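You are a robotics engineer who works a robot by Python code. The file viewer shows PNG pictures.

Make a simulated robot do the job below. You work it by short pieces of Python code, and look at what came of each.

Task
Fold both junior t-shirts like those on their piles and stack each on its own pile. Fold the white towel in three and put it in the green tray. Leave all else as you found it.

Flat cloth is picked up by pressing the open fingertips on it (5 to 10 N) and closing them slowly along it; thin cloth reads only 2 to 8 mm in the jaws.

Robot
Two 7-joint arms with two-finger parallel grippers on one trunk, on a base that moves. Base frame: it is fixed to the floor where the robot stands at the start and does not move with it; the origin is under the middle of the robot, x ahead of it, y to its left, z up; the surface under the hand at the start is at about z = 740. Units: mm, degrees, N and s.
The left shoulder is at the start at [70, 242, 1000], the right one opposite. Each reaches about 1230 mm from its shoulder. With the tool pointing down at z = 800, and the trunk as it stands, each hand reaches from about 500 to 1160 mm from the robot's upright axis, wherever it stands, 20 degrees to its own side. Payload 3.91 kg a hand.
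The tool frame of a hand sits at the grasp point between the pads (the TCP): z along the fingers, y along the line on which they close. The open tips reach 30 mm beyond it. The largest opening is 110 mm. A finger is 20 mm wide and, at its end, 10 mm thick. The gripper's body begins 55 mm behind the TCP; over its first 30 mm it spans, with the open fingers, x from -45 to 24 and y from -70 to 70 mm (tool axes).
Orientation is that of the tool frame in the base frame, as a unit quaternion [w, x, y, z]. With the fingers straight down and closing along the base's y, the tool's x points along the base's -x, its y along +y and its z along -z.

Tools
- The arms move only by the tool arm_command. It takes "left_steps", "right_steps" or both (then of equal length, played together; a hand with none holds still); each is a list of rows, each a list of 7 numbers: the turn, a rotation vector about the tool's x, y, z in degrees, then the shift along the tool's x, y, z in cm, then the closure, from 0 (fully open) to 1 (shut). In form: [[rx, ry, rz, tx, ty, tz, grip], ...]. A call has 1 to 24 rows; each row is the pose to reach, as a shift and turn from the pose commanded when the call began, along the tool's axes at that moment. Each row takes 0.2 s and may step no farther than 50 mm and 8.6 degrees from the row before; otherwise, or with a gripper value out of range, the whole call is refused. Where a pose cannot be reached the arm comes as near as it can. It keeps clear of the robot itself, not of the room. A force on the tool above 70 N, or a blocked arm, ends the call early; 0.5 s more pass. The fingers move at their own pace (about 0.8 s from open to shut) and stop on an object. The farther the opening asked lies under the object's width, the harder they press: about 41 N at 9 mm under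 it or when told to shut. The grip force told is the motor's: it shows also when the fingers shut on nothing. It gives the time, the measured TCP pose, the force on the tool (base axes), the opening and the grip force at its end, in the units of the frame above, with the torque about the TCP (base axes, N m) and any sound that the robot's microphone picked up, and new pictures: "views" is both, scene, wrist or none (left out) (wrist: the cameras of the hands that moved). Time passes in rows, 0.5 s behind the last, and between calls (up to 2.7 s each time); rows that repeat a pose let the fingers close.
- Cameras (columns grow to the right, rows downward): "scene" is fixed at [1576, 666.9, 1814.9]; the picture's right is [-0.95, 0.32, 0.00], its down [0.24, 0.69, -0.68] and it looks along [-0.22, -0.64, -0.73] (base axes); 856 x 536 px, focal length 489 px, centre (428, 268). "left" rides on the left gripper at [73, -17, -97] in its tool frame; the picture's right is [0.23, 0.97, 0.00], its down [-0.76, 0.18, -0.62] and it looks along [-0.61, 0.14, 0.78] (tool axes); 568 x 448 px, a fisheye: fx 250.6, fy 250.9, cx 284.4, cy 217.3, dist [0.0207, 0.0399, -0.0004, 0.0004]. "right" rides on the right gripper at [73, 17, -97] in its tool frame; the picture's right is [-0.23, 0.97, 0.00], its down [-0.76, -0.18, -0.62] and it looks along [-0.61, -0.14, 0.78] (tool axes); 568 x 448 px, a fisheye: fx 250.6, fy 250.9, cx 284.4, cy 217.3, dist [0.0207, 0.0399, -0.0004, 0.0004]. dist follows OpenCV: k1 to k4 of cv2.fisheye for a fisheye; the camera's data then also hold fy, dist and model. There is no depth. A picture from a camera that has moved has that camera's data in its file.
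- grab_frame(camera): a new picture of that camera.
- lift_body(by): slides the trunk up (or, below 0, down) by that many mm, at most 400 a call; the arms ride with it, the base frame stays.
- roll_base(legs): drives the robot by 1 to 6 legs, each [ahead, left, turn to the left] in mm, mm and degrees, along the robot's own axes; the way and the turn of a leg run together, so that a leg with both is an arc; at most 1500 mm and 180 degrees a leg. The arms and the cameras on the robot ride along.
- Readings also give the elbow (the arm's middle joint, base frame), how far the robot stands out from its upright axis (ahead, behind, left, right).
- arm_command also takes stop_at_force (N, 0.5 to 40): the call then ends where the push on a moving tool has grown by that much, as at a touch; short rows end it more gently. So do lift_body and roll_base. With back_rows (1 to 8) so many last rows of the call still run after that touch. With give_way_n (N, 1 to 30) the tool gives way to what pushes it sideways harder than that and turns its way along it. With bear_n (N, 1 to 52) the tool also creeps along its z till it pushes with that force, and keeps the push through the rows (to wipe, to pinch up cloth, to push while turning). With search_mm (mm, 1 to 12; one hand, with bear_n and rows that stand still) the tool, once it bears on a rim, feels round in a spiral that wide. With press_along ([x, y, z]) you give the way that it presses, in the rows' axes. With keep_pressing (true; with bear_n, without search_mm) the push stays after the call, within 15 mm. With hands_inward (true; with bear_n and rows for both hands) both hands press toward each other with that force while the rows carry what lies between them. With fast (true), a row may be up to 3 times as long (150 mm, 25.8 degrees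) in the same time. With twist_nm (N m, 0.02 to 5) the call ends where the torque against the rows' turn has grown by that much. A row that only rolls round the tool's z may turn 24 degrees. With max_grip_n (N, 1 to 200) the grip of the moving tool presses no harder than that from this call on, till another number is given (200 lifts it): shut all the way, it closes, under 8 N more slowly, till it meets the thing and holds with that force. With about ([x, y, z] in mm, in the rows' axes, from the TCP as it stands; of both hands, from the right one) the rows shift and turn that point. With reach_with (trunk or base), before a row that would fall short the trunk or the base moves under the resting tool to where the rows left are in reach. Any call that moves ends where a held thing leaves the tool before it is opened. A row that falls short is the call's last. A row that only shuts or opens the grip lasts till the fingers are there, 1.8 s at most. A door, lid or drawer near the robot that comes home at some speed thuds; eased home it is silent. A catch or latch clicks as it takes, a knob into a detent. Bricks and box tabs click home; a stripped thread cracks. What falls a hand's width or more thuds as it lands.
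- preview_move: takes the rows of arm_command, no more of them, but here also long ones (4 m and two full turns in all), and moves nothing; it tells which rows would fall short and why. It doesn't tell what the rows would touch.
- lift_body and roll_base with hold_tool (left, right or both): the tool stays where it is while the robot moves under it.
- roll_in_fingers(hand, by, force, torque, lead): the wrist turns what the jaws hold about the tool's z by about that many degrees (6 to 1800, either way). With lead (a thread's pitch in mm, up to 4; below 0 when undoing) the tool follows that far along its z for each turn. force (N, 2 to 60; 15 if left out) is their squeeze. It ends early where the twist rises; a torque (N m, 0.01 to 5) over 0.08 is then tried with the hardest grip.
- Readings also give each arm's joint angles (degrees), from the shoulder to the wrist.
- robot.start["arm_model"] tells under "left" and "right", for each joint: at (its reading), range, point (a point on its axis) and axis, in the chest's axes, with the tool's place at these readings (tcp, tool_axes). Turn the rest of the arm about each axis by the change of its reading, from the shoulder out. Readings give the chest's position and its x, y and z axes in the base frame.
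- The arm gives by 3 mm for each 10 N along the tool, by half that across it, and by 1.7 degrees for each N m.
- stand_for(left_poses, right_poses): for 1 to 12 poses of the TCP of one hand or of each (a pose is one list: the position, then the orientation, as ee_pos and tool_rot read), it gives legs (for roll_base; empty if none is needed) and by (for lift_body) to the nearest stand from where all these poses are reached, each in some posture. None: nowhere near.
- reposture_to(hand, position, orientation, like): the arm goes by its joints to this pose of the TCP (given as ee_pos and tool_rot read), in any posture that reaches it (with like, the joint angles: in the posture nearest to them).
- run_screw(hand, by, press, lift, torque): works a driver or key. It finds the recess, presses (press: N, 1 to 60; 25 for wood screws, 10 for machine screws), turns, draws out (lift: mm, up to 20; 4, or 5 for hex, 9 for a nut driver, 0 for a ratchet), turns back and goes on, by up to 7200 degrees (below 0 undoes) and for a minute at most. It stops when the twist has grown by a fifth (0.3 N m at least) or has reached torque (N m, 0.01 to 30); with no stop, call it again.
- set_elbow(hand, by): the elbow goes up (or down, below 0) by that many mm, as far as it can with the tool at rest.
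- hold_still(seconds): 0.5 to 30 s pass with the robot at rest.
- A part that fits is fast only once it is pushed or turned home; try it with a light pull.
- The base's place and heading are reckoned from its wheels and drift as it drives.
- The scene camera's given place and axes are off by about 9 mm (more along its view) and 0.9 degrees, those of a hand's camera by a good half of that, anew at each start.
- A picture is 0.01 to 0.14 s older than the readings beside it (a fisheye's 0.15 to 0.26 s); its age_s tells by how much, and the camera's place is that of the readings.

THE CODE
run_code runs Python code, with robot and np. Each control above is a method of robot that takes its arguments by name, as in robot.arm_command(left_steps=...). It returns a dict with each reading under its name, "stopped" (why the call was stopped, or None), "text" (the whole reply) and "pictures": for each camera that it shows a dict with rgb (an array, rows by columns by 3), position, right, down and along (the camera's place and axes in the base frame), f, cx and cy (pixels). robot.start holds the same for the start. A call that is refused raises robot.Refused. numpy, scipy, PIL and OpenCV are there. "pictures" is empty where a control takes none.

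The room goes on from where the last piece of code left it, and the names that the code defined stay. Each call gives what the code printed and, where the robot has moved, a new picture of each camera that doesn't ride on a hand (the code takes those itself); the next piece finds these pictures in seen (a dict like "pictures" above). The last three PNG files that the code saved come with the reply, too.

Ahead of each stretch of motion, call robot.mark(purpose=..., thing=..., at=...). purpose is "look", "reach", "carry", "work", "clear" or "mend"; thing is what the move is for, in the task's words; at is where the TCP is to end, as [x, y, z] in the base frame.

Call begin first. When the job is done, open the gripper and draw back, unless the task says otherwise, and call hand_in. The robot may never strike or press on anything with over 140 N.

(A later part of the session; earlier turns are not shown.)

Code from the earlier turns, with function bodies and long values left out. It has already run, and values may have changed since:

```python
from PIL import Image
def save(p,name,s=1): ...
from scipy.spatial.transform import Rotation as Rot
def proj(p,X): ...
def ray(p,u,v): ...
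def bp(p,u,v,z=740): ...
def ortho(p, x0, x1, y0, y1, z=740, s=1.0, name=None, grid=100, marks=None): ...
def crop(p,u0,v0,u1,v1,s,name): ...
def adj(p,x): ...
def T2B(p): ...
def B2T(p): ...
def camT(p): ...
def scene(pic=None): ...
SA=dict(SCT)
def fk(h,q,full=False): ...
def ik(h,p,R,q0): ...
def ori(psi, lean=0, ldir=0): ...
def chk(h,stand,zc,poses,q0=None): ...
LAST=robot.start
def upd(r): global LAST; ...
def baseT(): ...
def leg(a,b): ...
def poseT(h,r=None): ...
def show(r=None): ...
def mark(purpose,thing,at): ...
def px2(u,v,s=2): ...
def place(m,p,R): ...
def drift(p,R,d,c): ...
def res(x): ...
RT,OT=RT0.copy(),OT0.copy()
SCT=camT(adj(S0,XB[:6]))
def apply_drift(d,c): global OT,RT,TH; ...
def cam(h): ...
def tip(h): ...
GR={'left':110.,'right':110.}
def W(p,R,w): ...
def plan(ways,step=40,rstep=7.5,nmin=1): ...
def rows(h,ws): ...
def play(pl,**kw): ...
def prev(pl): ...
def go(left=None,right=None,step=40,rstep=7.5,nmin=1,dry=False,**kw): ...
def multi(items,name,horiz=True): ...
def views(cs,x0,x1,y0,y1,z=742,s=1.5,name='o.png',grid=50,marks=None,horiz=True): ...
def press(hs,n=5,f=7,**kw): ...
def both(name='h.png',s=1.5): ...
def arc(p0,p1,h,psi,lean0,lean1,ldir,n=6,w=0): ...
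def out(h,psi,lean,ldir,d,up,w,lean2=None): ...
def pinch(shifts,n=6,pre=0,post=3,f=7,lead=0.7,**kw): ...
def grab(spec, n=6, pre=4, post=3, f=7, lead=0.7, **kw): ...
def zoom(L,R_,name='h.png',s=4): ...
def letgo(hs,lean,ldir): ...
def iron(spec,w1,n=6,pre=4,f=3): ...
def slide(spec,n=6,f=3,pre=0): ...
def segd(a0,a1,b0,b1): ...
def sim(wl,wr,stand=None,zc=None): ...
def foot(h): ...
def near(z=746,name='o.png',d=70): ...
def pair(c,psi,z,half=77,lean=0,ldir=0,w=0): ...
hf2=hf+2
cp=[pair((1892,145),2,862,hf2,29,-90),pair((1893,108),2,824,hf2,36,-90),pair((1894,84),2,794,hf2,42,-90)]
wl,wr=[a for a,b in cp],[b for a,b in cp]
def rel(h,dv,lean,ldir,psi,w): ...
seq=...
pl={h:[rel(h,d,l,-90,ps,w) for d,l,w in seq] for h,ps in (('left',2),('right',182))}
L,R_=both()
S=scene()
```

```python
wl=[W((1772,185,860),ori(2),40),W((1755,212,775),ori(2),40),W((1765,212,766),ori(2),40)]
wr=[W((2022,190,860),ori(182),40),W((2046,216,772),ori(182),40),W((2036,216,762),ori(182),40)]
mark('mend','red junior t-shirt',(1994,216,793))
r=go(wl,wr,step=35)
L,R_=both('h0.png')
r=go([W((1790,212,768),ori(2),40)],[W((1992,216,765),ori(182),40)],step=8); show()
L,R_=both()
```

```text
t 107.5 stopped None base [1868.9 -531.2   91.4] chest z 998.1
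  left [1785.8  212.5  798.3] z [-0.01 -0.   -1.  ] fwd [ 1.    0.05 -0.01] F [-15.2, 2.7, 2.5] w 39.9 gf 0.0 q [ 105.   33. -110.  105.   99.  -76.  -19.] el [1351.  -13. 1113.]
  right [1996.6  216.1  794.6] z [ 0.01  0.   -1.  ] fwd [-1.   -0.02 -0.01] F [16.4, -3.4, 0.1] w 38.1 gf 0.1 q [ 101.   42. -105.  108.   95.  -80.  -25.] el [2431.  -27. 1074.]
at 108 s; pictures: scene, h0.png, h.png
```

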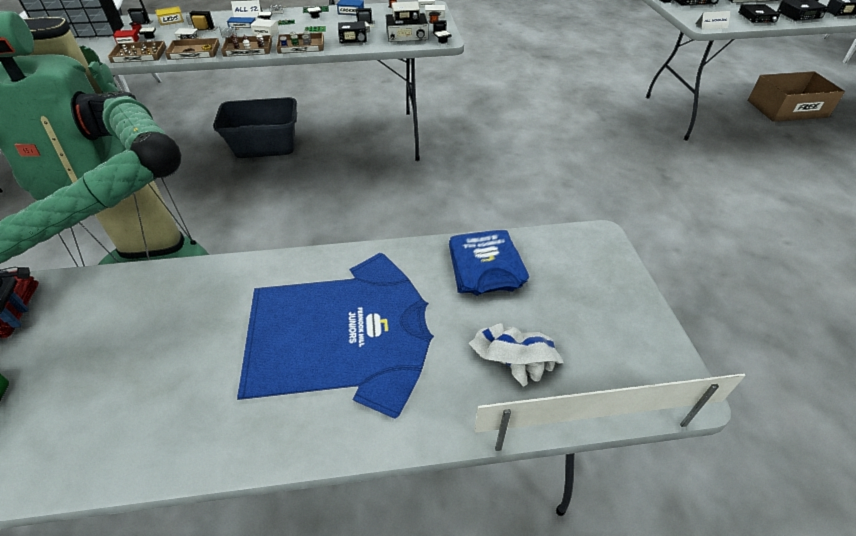

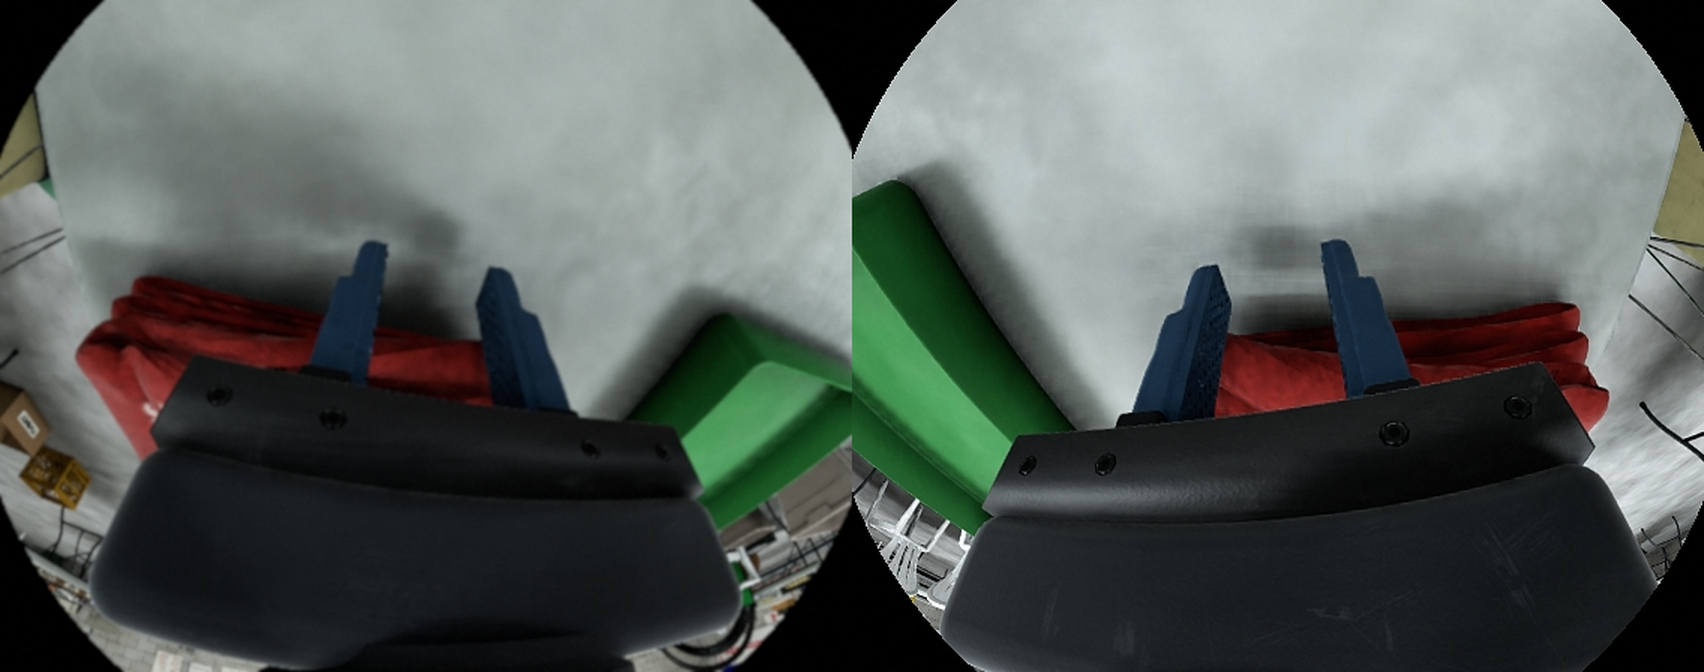

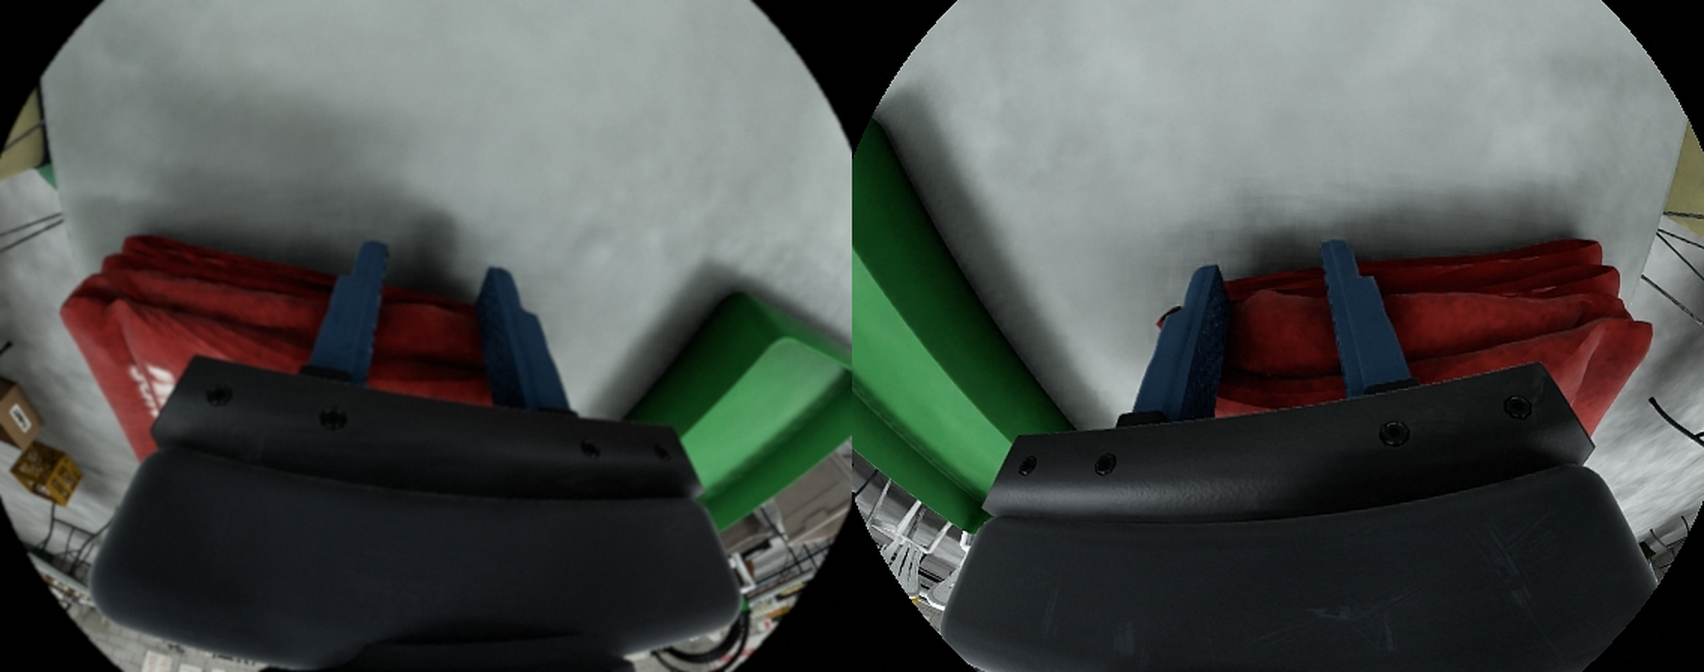

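```python
r=go([W((1781,212,770),ori(2),40),W((1781,212,786),ori(2),40),W((1797,212,787),ori(2),40)],[W((2001,216,767),ori(182),40),W((2001,216,786),ori(182),40),W((1983,216,787),ori(182),40)],step=8); show(); print(tip('left'),tip('right'))
L,R_=both('h0.png')
mark('clear','red junior t-shirt',(2000,220,980))
r=go([W((1775,212,790),ori(2),40),W((1768,214,830),ori(2),36),W((1775,220,950),ori(2),28)],[W((2006,216,790),ori(182),40),W((2012,218,830),ori(182),36),W((2005,222,950),ori(182),28)],step=30); show()
L,R_=both(); S=scene(); views([L,R_,S],1740,2040,0,340,s=1.8,z=795)
```

```text
t 110.1 stopped None base [1868.9 -531.2   91.4] chest z 998.6
  left [1785.8  213.5  814.9] z [-0.04 -0.01 -1.  ] fwd [ 1.    0.06 -0.04] F [-53.1, 11.4, 0.3] w 40.2 gf 1.3 q [ 107.   32. -110.  105.  100.  -78.  -18.] el [1355.  -14. 1126.]
  right [1993.5  217.5  816.9] z [ 0.03  0.   -1.  ] fwd [-1.   -0.   -0.03] F [52.8, -11.1, 1.3] w 38.5 gf 0.1 q [ 103.   41. -104.  108.   96.  -83.  -24.] el [2426.  -25. 1085.]
[1784.77401496  213.38649517  784.9194319 ] [1994.35541516  217.49759577  786.91181865]
t 112.0 stopped None base [1868.9 -531.2   91.4] chest z 998.7
  left [1782.5  218.1  980.5] z [ 0.05  0.   -1.  ] fwd [ 1.   -0.    0.05] F [0.0, 0.0, -0.2] w 28.3 gf 0.1 q [ 115.   34. -103.  102.  111.  -85.  -26.] el [1340.  -46. 1188.]
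  right [1995.9  221.2  979.7] z [-0.04 -0.   -1.  ] fwd [-1.   -0.08  0.04] F [0.0, 0.4, 0.4] w 29.7 gf 0.0 q [111.  42. -97. 104. 107. -90. -31.] el [2431.  -46. 1146.]
at 112 s; pictures: scene, h0.png, h.png, o.png
```

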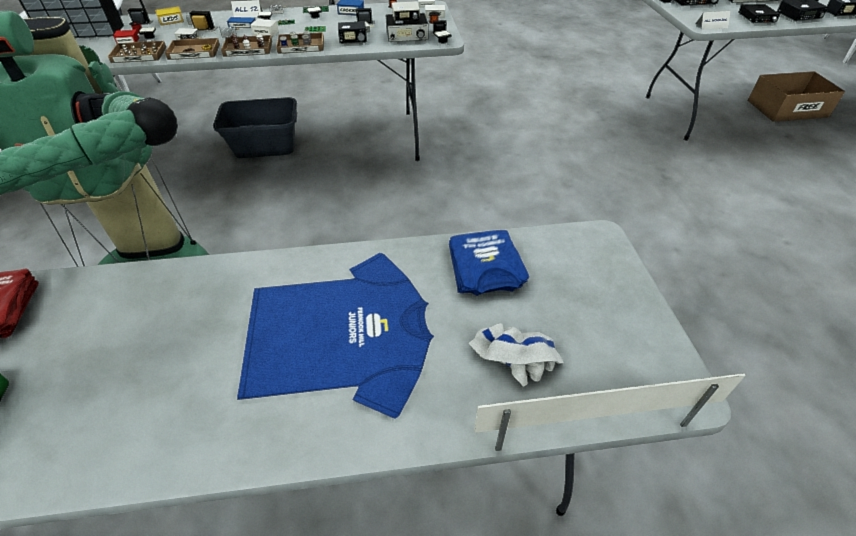

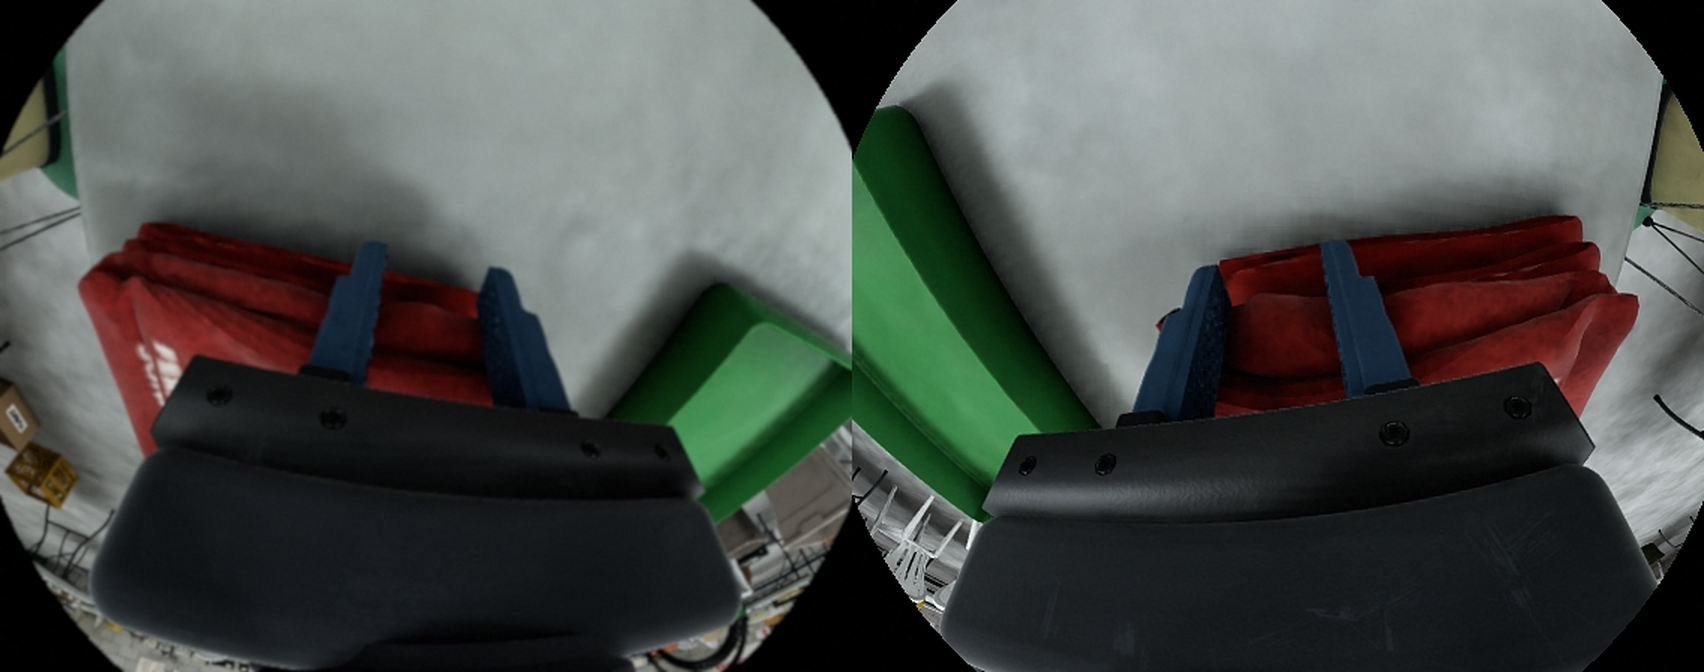

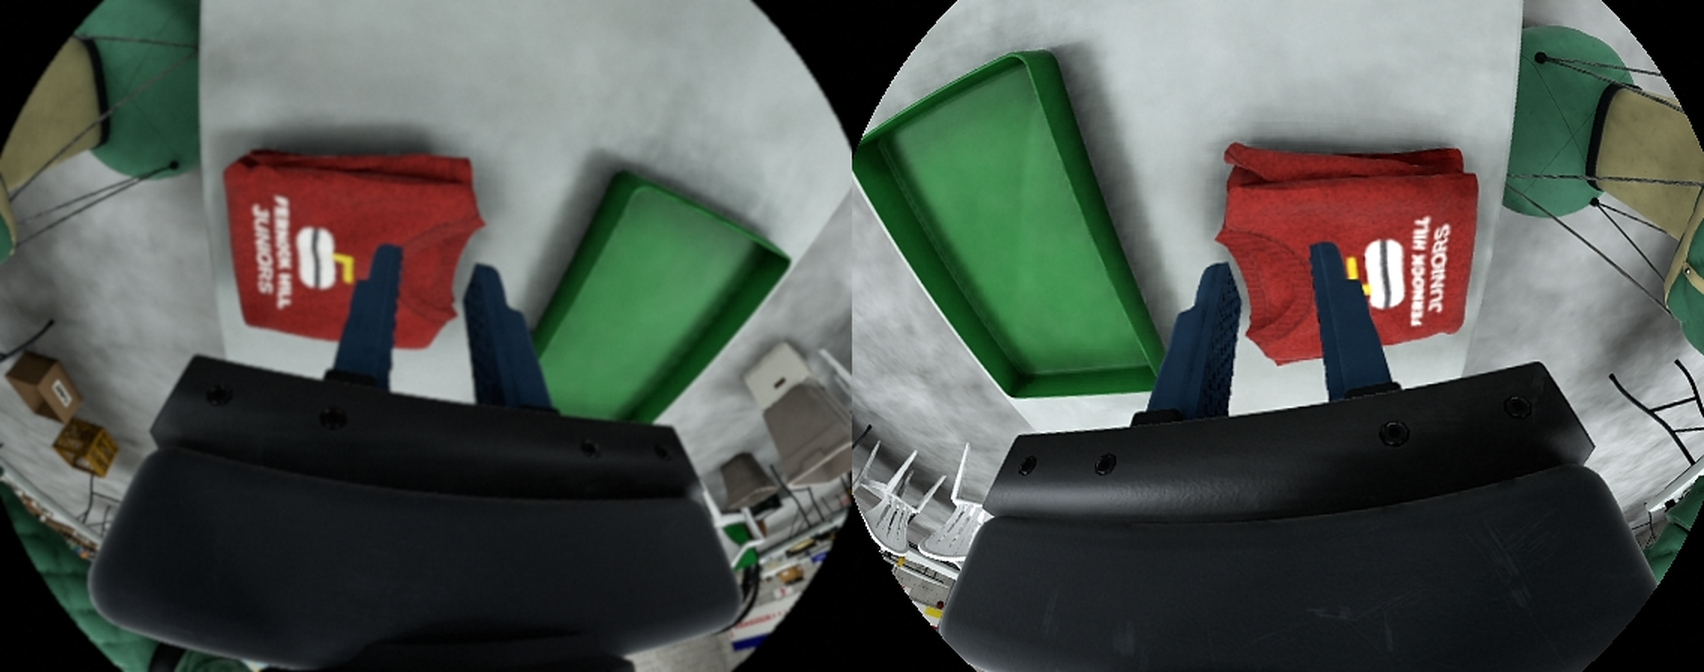

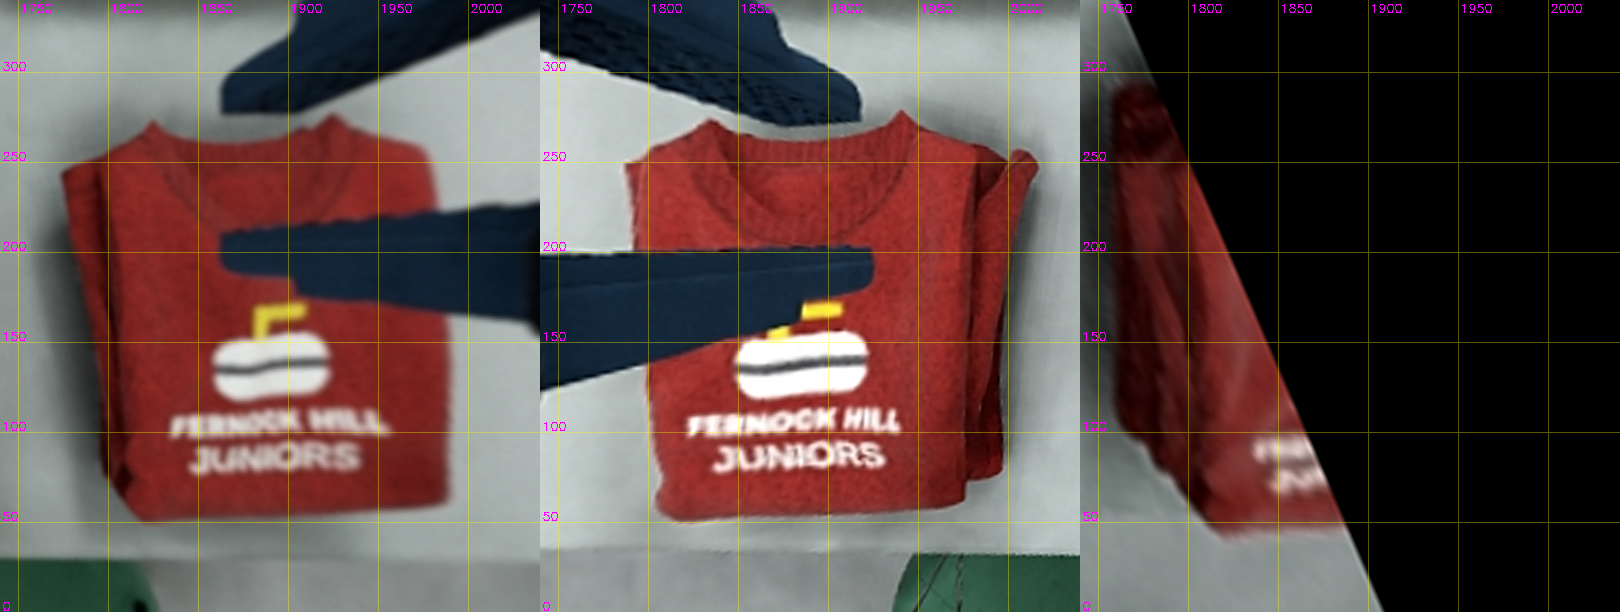

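```python
def avgscene(n=5):
    q=dict(SCT); q['rgb']=np.mean([robot.grab_frame(camera='scene')['pictures']['scene']['rgb'].astype(float) for i in range(n)],0).astype(np.uint8); return q
S=avgscene()
im=np.hstack([SA['rgb'][260:350,0:50],S['rgb'][260:350,0:50]]); im=(255*(im/255.)**0.6).astype(np.uint8)
Image.fromarray(im).resize((1000,900),Image.LANCZOS).save('c3.png')
def crop2(p,u0,v0,u1,v1,s,name,g=0.7):
    a=(255*(p['rgb'][v0:v1,u0:u1]/255.)**g).astype(np.uint8)
    Image.fromarray(a).resize((int((u1-u0)*s),int((v1-v0)*s)),Image.LANCZOS).save(name)
crop2(R_,230,80,430,250,6,'c1.png'); crop2(L,140,85,340,240,6,'c2.png')
print(L['position'],R_['position'],SCT['position'])
```

```text
[1701.69853876  197.2233115  1077.3334188 ] [2071.15076978  209.21534572 1072.36873774] [ 793.92383967 1160.88497007 1827.07235565]
at 112 s; pictures: c3.png, c1.png, c2.png
```

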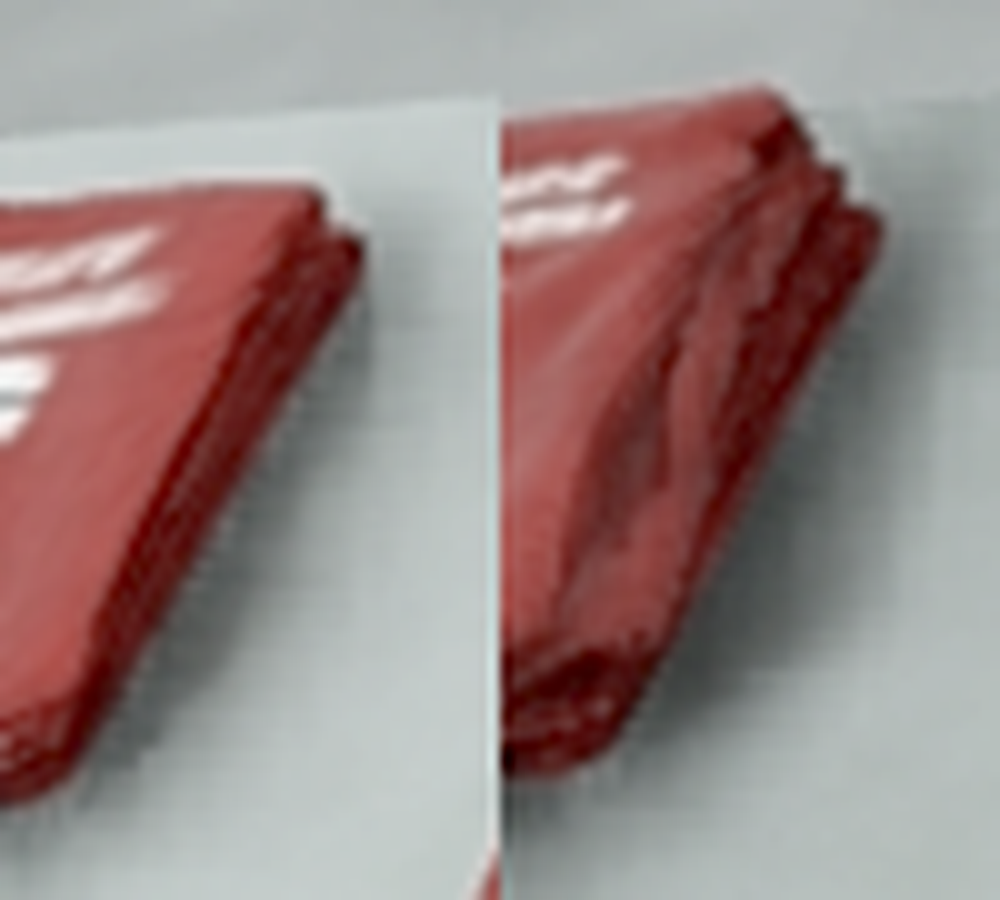

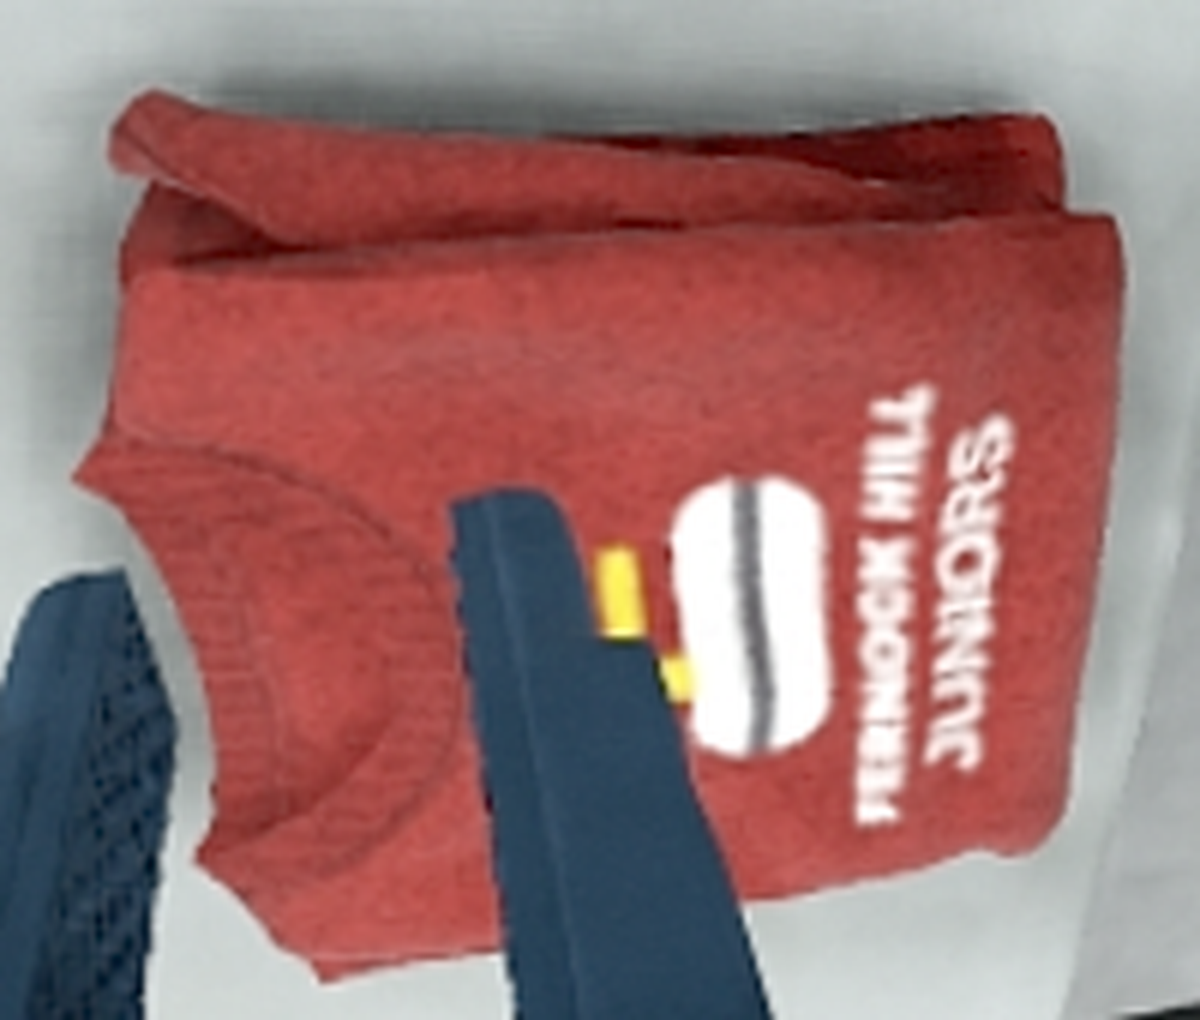

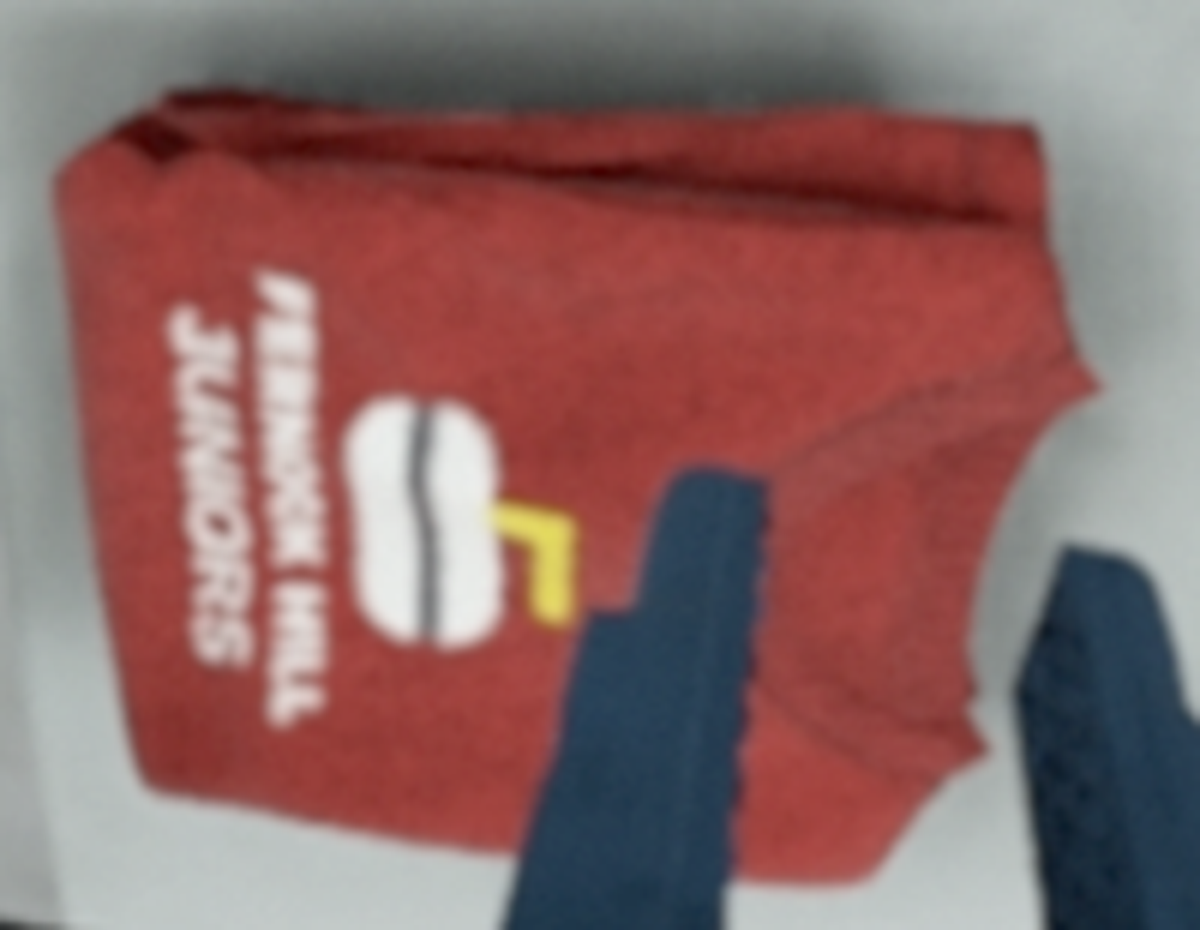

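```python
CMD={'left':None,'right':None}
def cmdpose(h):
    if CMD[h] is not None: return CMD[h]
    p,R=poseT(h); F=RT.T@np.array(LAST[h+'_contact_force']); z=R[:,2]
    if np.linalg.norm(F)<1.5: return p,R
    Fz=F@z; return p-0.3*Fz*z-0.15*(F-Fz*z),R
def rows(h,ws):
    p0,R0=cmdpose(h); o=[]
    for p,R,w in ws:
        o.append([float(v) for v in (*np.degrees(Rot.from_matrix(R0.T@R).as_rotvec()),*(R0.T@(p-30*R[:,2]-p0)/10),np.clip(1-w/110,0,1))])
    return o
# (commanded pose is estimated from the measured one and the force)
def edgepose(inner,psi,lean,ldir,w,back=0):
    # pose whose inner pad tip is at 'inner'; the other finger lies toward ldir
    R=ori(psi,lean,ldir); y=R[:,1]; dv=np.array([np.cos(np.radians(ldir)),np.sin(np.radians(ldir)),0])
    y=y*np.sign(y@dv); return W(np.array(inner,float)+y*w/2-R[:,2]*back,R,w)
wl=[W((1760,226,880),ori(50,12,180),32),edgepose((1801,228,784),92,25,180,34,40),edgepose((1801,228,784),92,25,180,34,5)]
wr=[W((2025,230,880),ori(135,12,0),44),edgepose((1976,234,784),92,25,0,52,40),edgepose((1976,234,784),92,25,0,52,5)]
sim(wl,wr); go(wl,wr,step=30,dry=True)
mark('mend','red junior t-shirt',(2014,234,806))
r=go(wl,wr,step=30); show()
L,R_=both()
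```

```text
l [1760.  226.  880.] e0 q[ 112   38 -109  103  112  -72   18] elz1157 r [2025.  230.  880.] e0 q[ 106   47 -102  105  108  -78   12] elz1106 gap 357
 l [1769.  227.  813.] e0 q[ 108   41 -113  104  117  -56   53] elz1121 r [2016.  235.  809.] e0 q[ 101   50 -105  105  112  -63   48] elz1067 gap 434
 l [1783.  227.  781.] e0 q[ 106   40 -114  104  115  -54   54] elz1110 r [2002.  235.  778.] e0 q[  99   49 -106  105  110  -60   49] elz1056 gap 404
14 rows; every row is in reach
t 115.9 stopped None base [1868.9 -531.2   91.4] chest z 998.7
  left [1770.9  228.4  809.5] z [ 0.42 -0.   -0.91] fwd [-0.03  1.   -0.01] F [-0.3, -0.2, 0.8] w 34.3 gf 0.0 q [ 106.   41. -112.  106.  114.  -54.   55.] el [1289.  -55. 1108.]
  right [2015.   235.2  804.5] z [-0.42  0.   -0.91] fwd [-0.03  1.    0.02] F [0.0, -0.2, 0.4] w 50.8 gf 0.0 q [ 100.   50. -104.  107.  109.  -61.   50.] el [2490.  -75. 1055.]
at 116 s; pictures: scene, h.png
```

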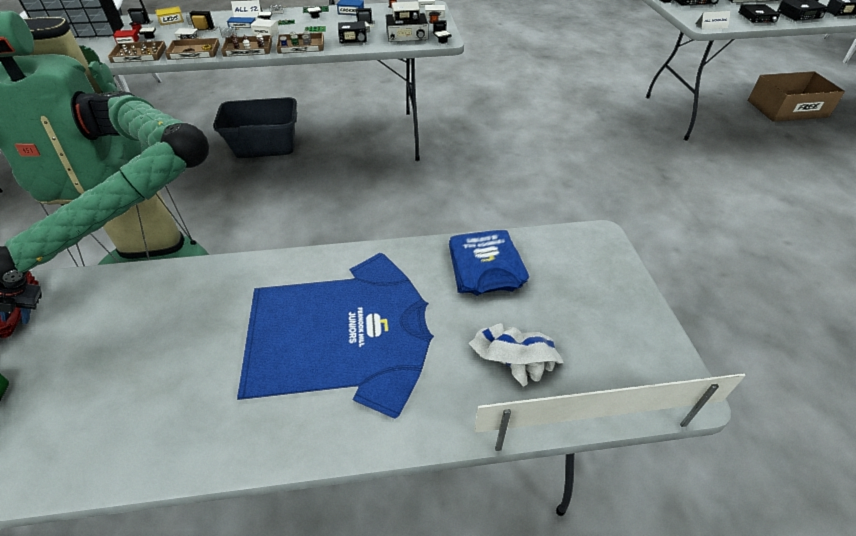

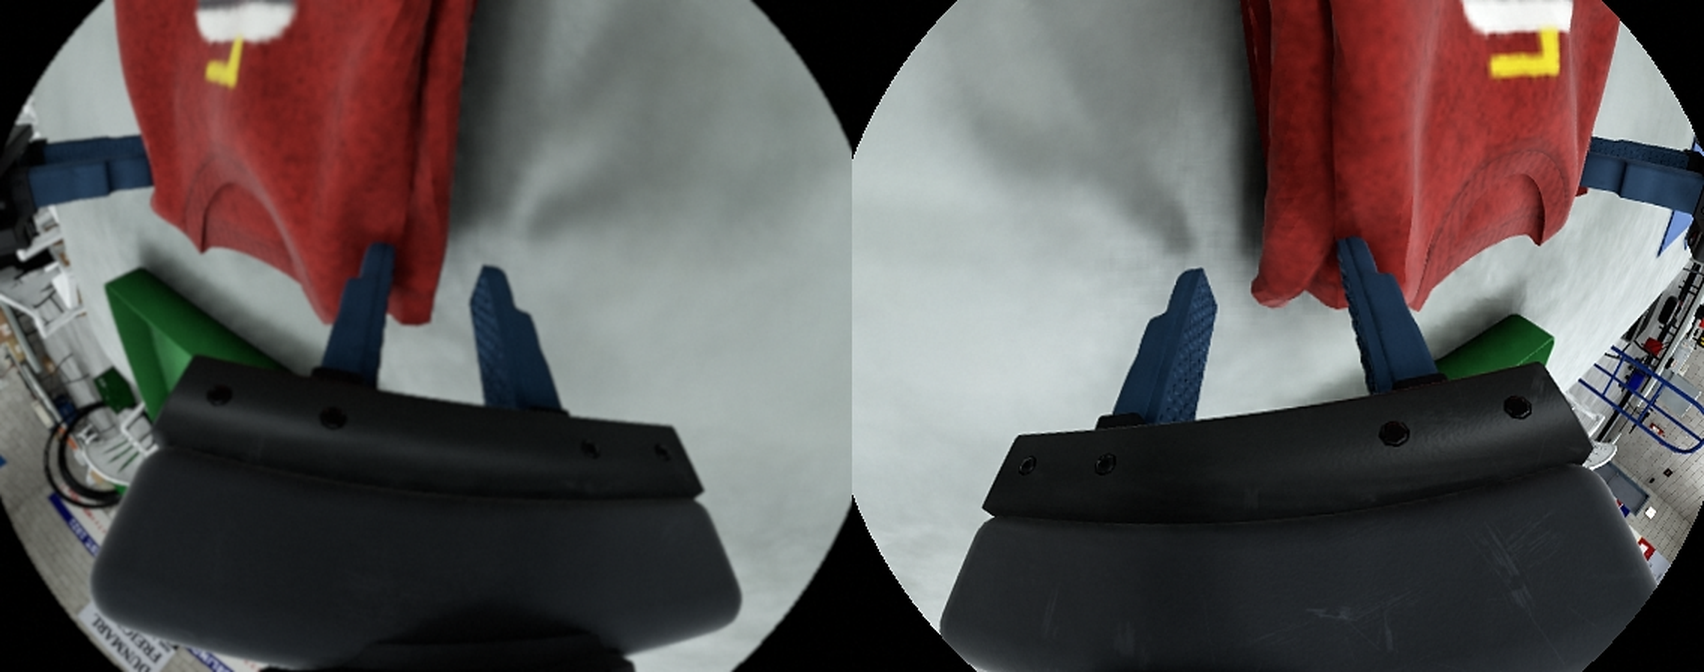

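```python
def gather(spec,n=6,pre=3,f=2.5,wend=3):
    st={}
    for h,inward in spec.items():
        p,R=poseT(h); w0=GR[h]; s=np.sign(R[:,1]@np.array(inward,float))
        o=[[0,0,0,0,0,0,1-w0/110]]*pre
        for i in range(0,n+1):
            a=min(i/n,1); b=min((i+0.5)/n,1)
            o.append([0,0,0,0,float(s*(w0-7)/2*b/10),0,float(1-(w0+(wend-w0)*a)/110)])
        st[h+'_steps']=o
    r=upd(robot.arm_command(**st,bear_n=f))
    for h in spec: GR[h]=wend
    return r
mark('mend','red junior t-shirt',(1993,234,810))
r=gather({'left':(1,0,0),'right':(-1,0,0)},wend=2); show(); print(tip('left'),tip('right'))
L,R_=both()
```

```text
t 118.3 stopped None base [1868.9 -531.2   91.4] chest z 998.6
  left [1783.4  228.9  814.3] z [ 0.43 -0.   -0.9 ] fwd [-0.03  1.   -0.01] F [-1.3, -0.1, 3.0] w 3.5 gf 30.1 q [ 106.   40. -112.  105.  114.  -54.   56.] el [1296.  -50. 1109.]
  right [1993.   235.2  809.4] z [-0.42  0.   -0.91] fwd [-0.03  1.    0.01] F [1.9, -1.0, -0.1] w 3.1 gf 16.5 q [ 100.   48. -104.  107.  108.  -61.   52.] el [2477.  -63. 1058.]
[1796.20335743  228.81643405  787.15631451] [1980.4465555   235.20960602  782.16450594]
at 119 s; pictures: scene, h.png
```

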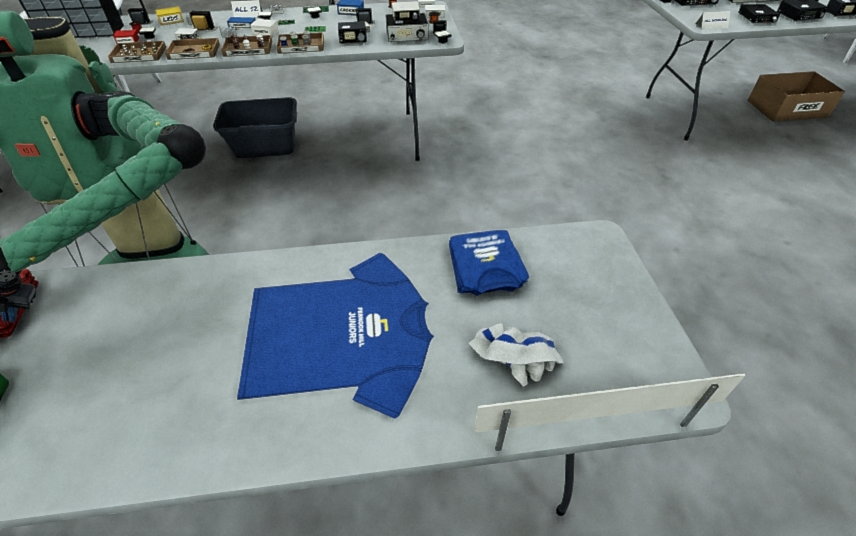

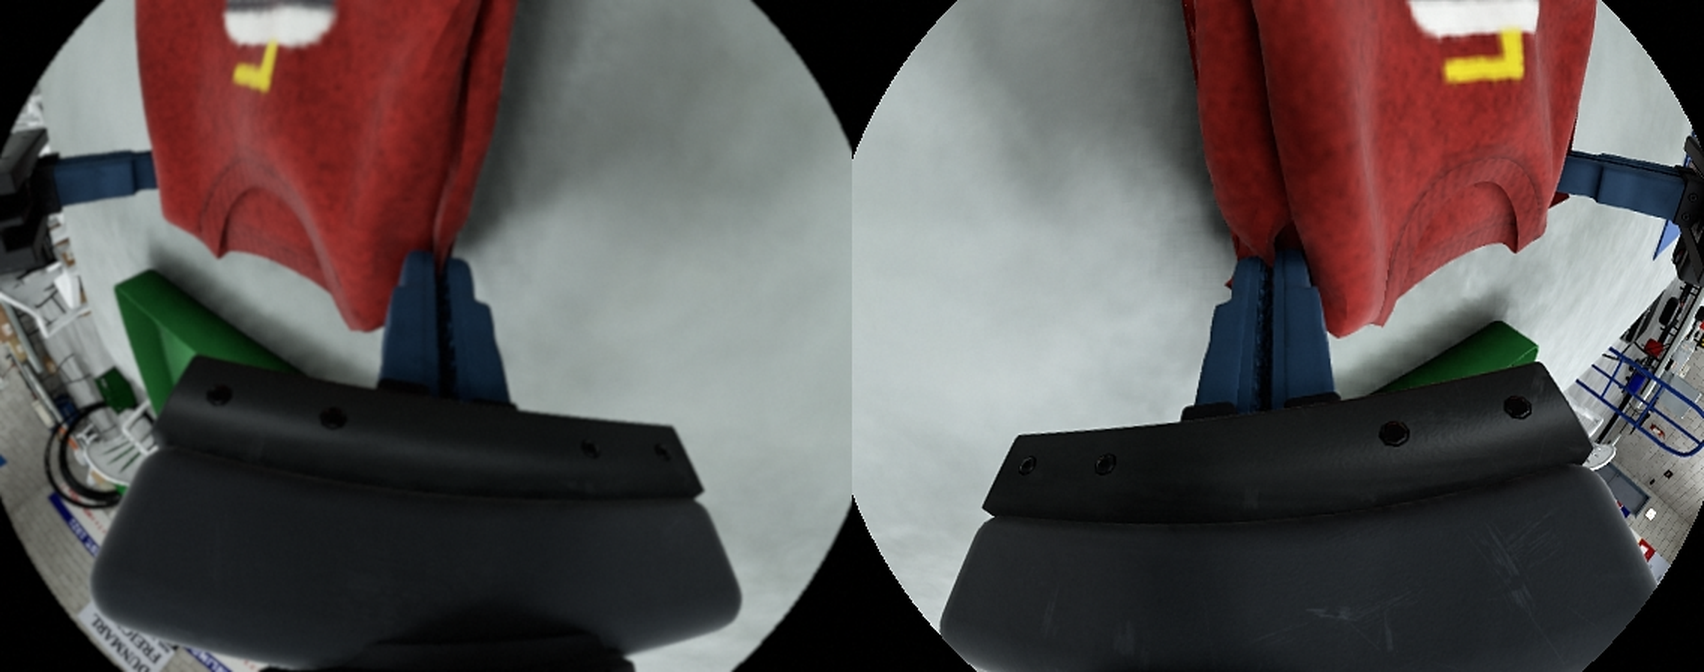

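```python
tl,tr=tip('left'),tip('right')
wl=[W(tl+[1,0,5],ori(92,29,180),2),W(tl+[5,0,6],ori(92,34,180),2),W(tl+[9,0,6],ori(92,38,180),2)]
wr=[W(tr+[-2,0,9],ori(92,32,0),2),W(tr+[-14,0,12],ori(92,41,0),2),W(tr+[-27,0,12],ori(92,48,0),2)]
mark('mend','red junior t-shirt',(1976,235,814))
r=go(wl,wr,step=8,rstep=6); show()
L,R_=both('h0.png')
tl,tr=tip('left'),tip('right')
seqL=[((0,0,1),38,9),((-1,0,3),38,13),((-8,0,12),38,14),((-18,0,25),36,14),((-30,0,45),30,16),((-38,0,75),23,18),((-40,0,110),16,20),((-38,0,145),9,22)]
seqR=[((0,0,1),48,9),((1,0,3),48,13),((12,0,12),48,14),((26,0,24),45,14),((42,0,44),38,16),((52,0,73),31,18),((56,0,108),23,20),((55,0,143),15,22)]
pl={'left':[W(tl+d,ori(92,l,180),w) for d,l,w in seqL],'right':[W(tr+d,ori(92,l,0),w) for d,l,w in seqR]}
mark('clear','red junior t-shirt',(2015,235,965))
r=play(pl); show()
L,R_=both(); S=scene(); views([L,R_,S],1740,2040,0,340,s=1.8,z=795)
```

```text
t 120.8 stopped None base [1868.9 -531.2   91.4] chest z 998.6
  left [1786.3  227.8  816.7] z [ 0.61  0.   -0.79] fwd [-0.03  1.   -0.02] F [-0.2, 0.1, 0.4] w 3.5 gf 29.9 q [ 100.   44. -106.  106.  119.  -48.   50.] el [1266.  -66. 1064.]
  right [1977.2  235.4  815.1] z [-0.75  0.   -0.66] fwd [-0.02  1.    0.03] F [1.8, -0.4, 4.5] w 3.1 gf 15.4 q [ 90.  52. -95. 106. 123. -48.  38.] el [2506.  -88.  993.]
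t 123.9 stopped None base [1868.9 -531.1   91.4] chest z 998.0
  left [1762.4  228.5  967.8] z [ 0.15 -0.   -0.99] fwd [-0.04  1.   -0.01] F [0.2, 0.4, 0.2] w 23.1 gf 0.1 q [ 120.   36. -111.  102.  117.  -75.   60.] el [1326.  -70. 1214.]
  right [2015.3  233.9  968.1] z [-0.25 -0.   -0.97] fwd [-0.03  1.    0.  ] F [-0.1, -0.2, 0.5] w 22.0 gf 0.0 q [ 111.   46. -101.  104.  113.  -79.   55.] el [2466.  -73. 1138.]
at 124 s; pictures: scene, h0.png, h.png, o.png
```

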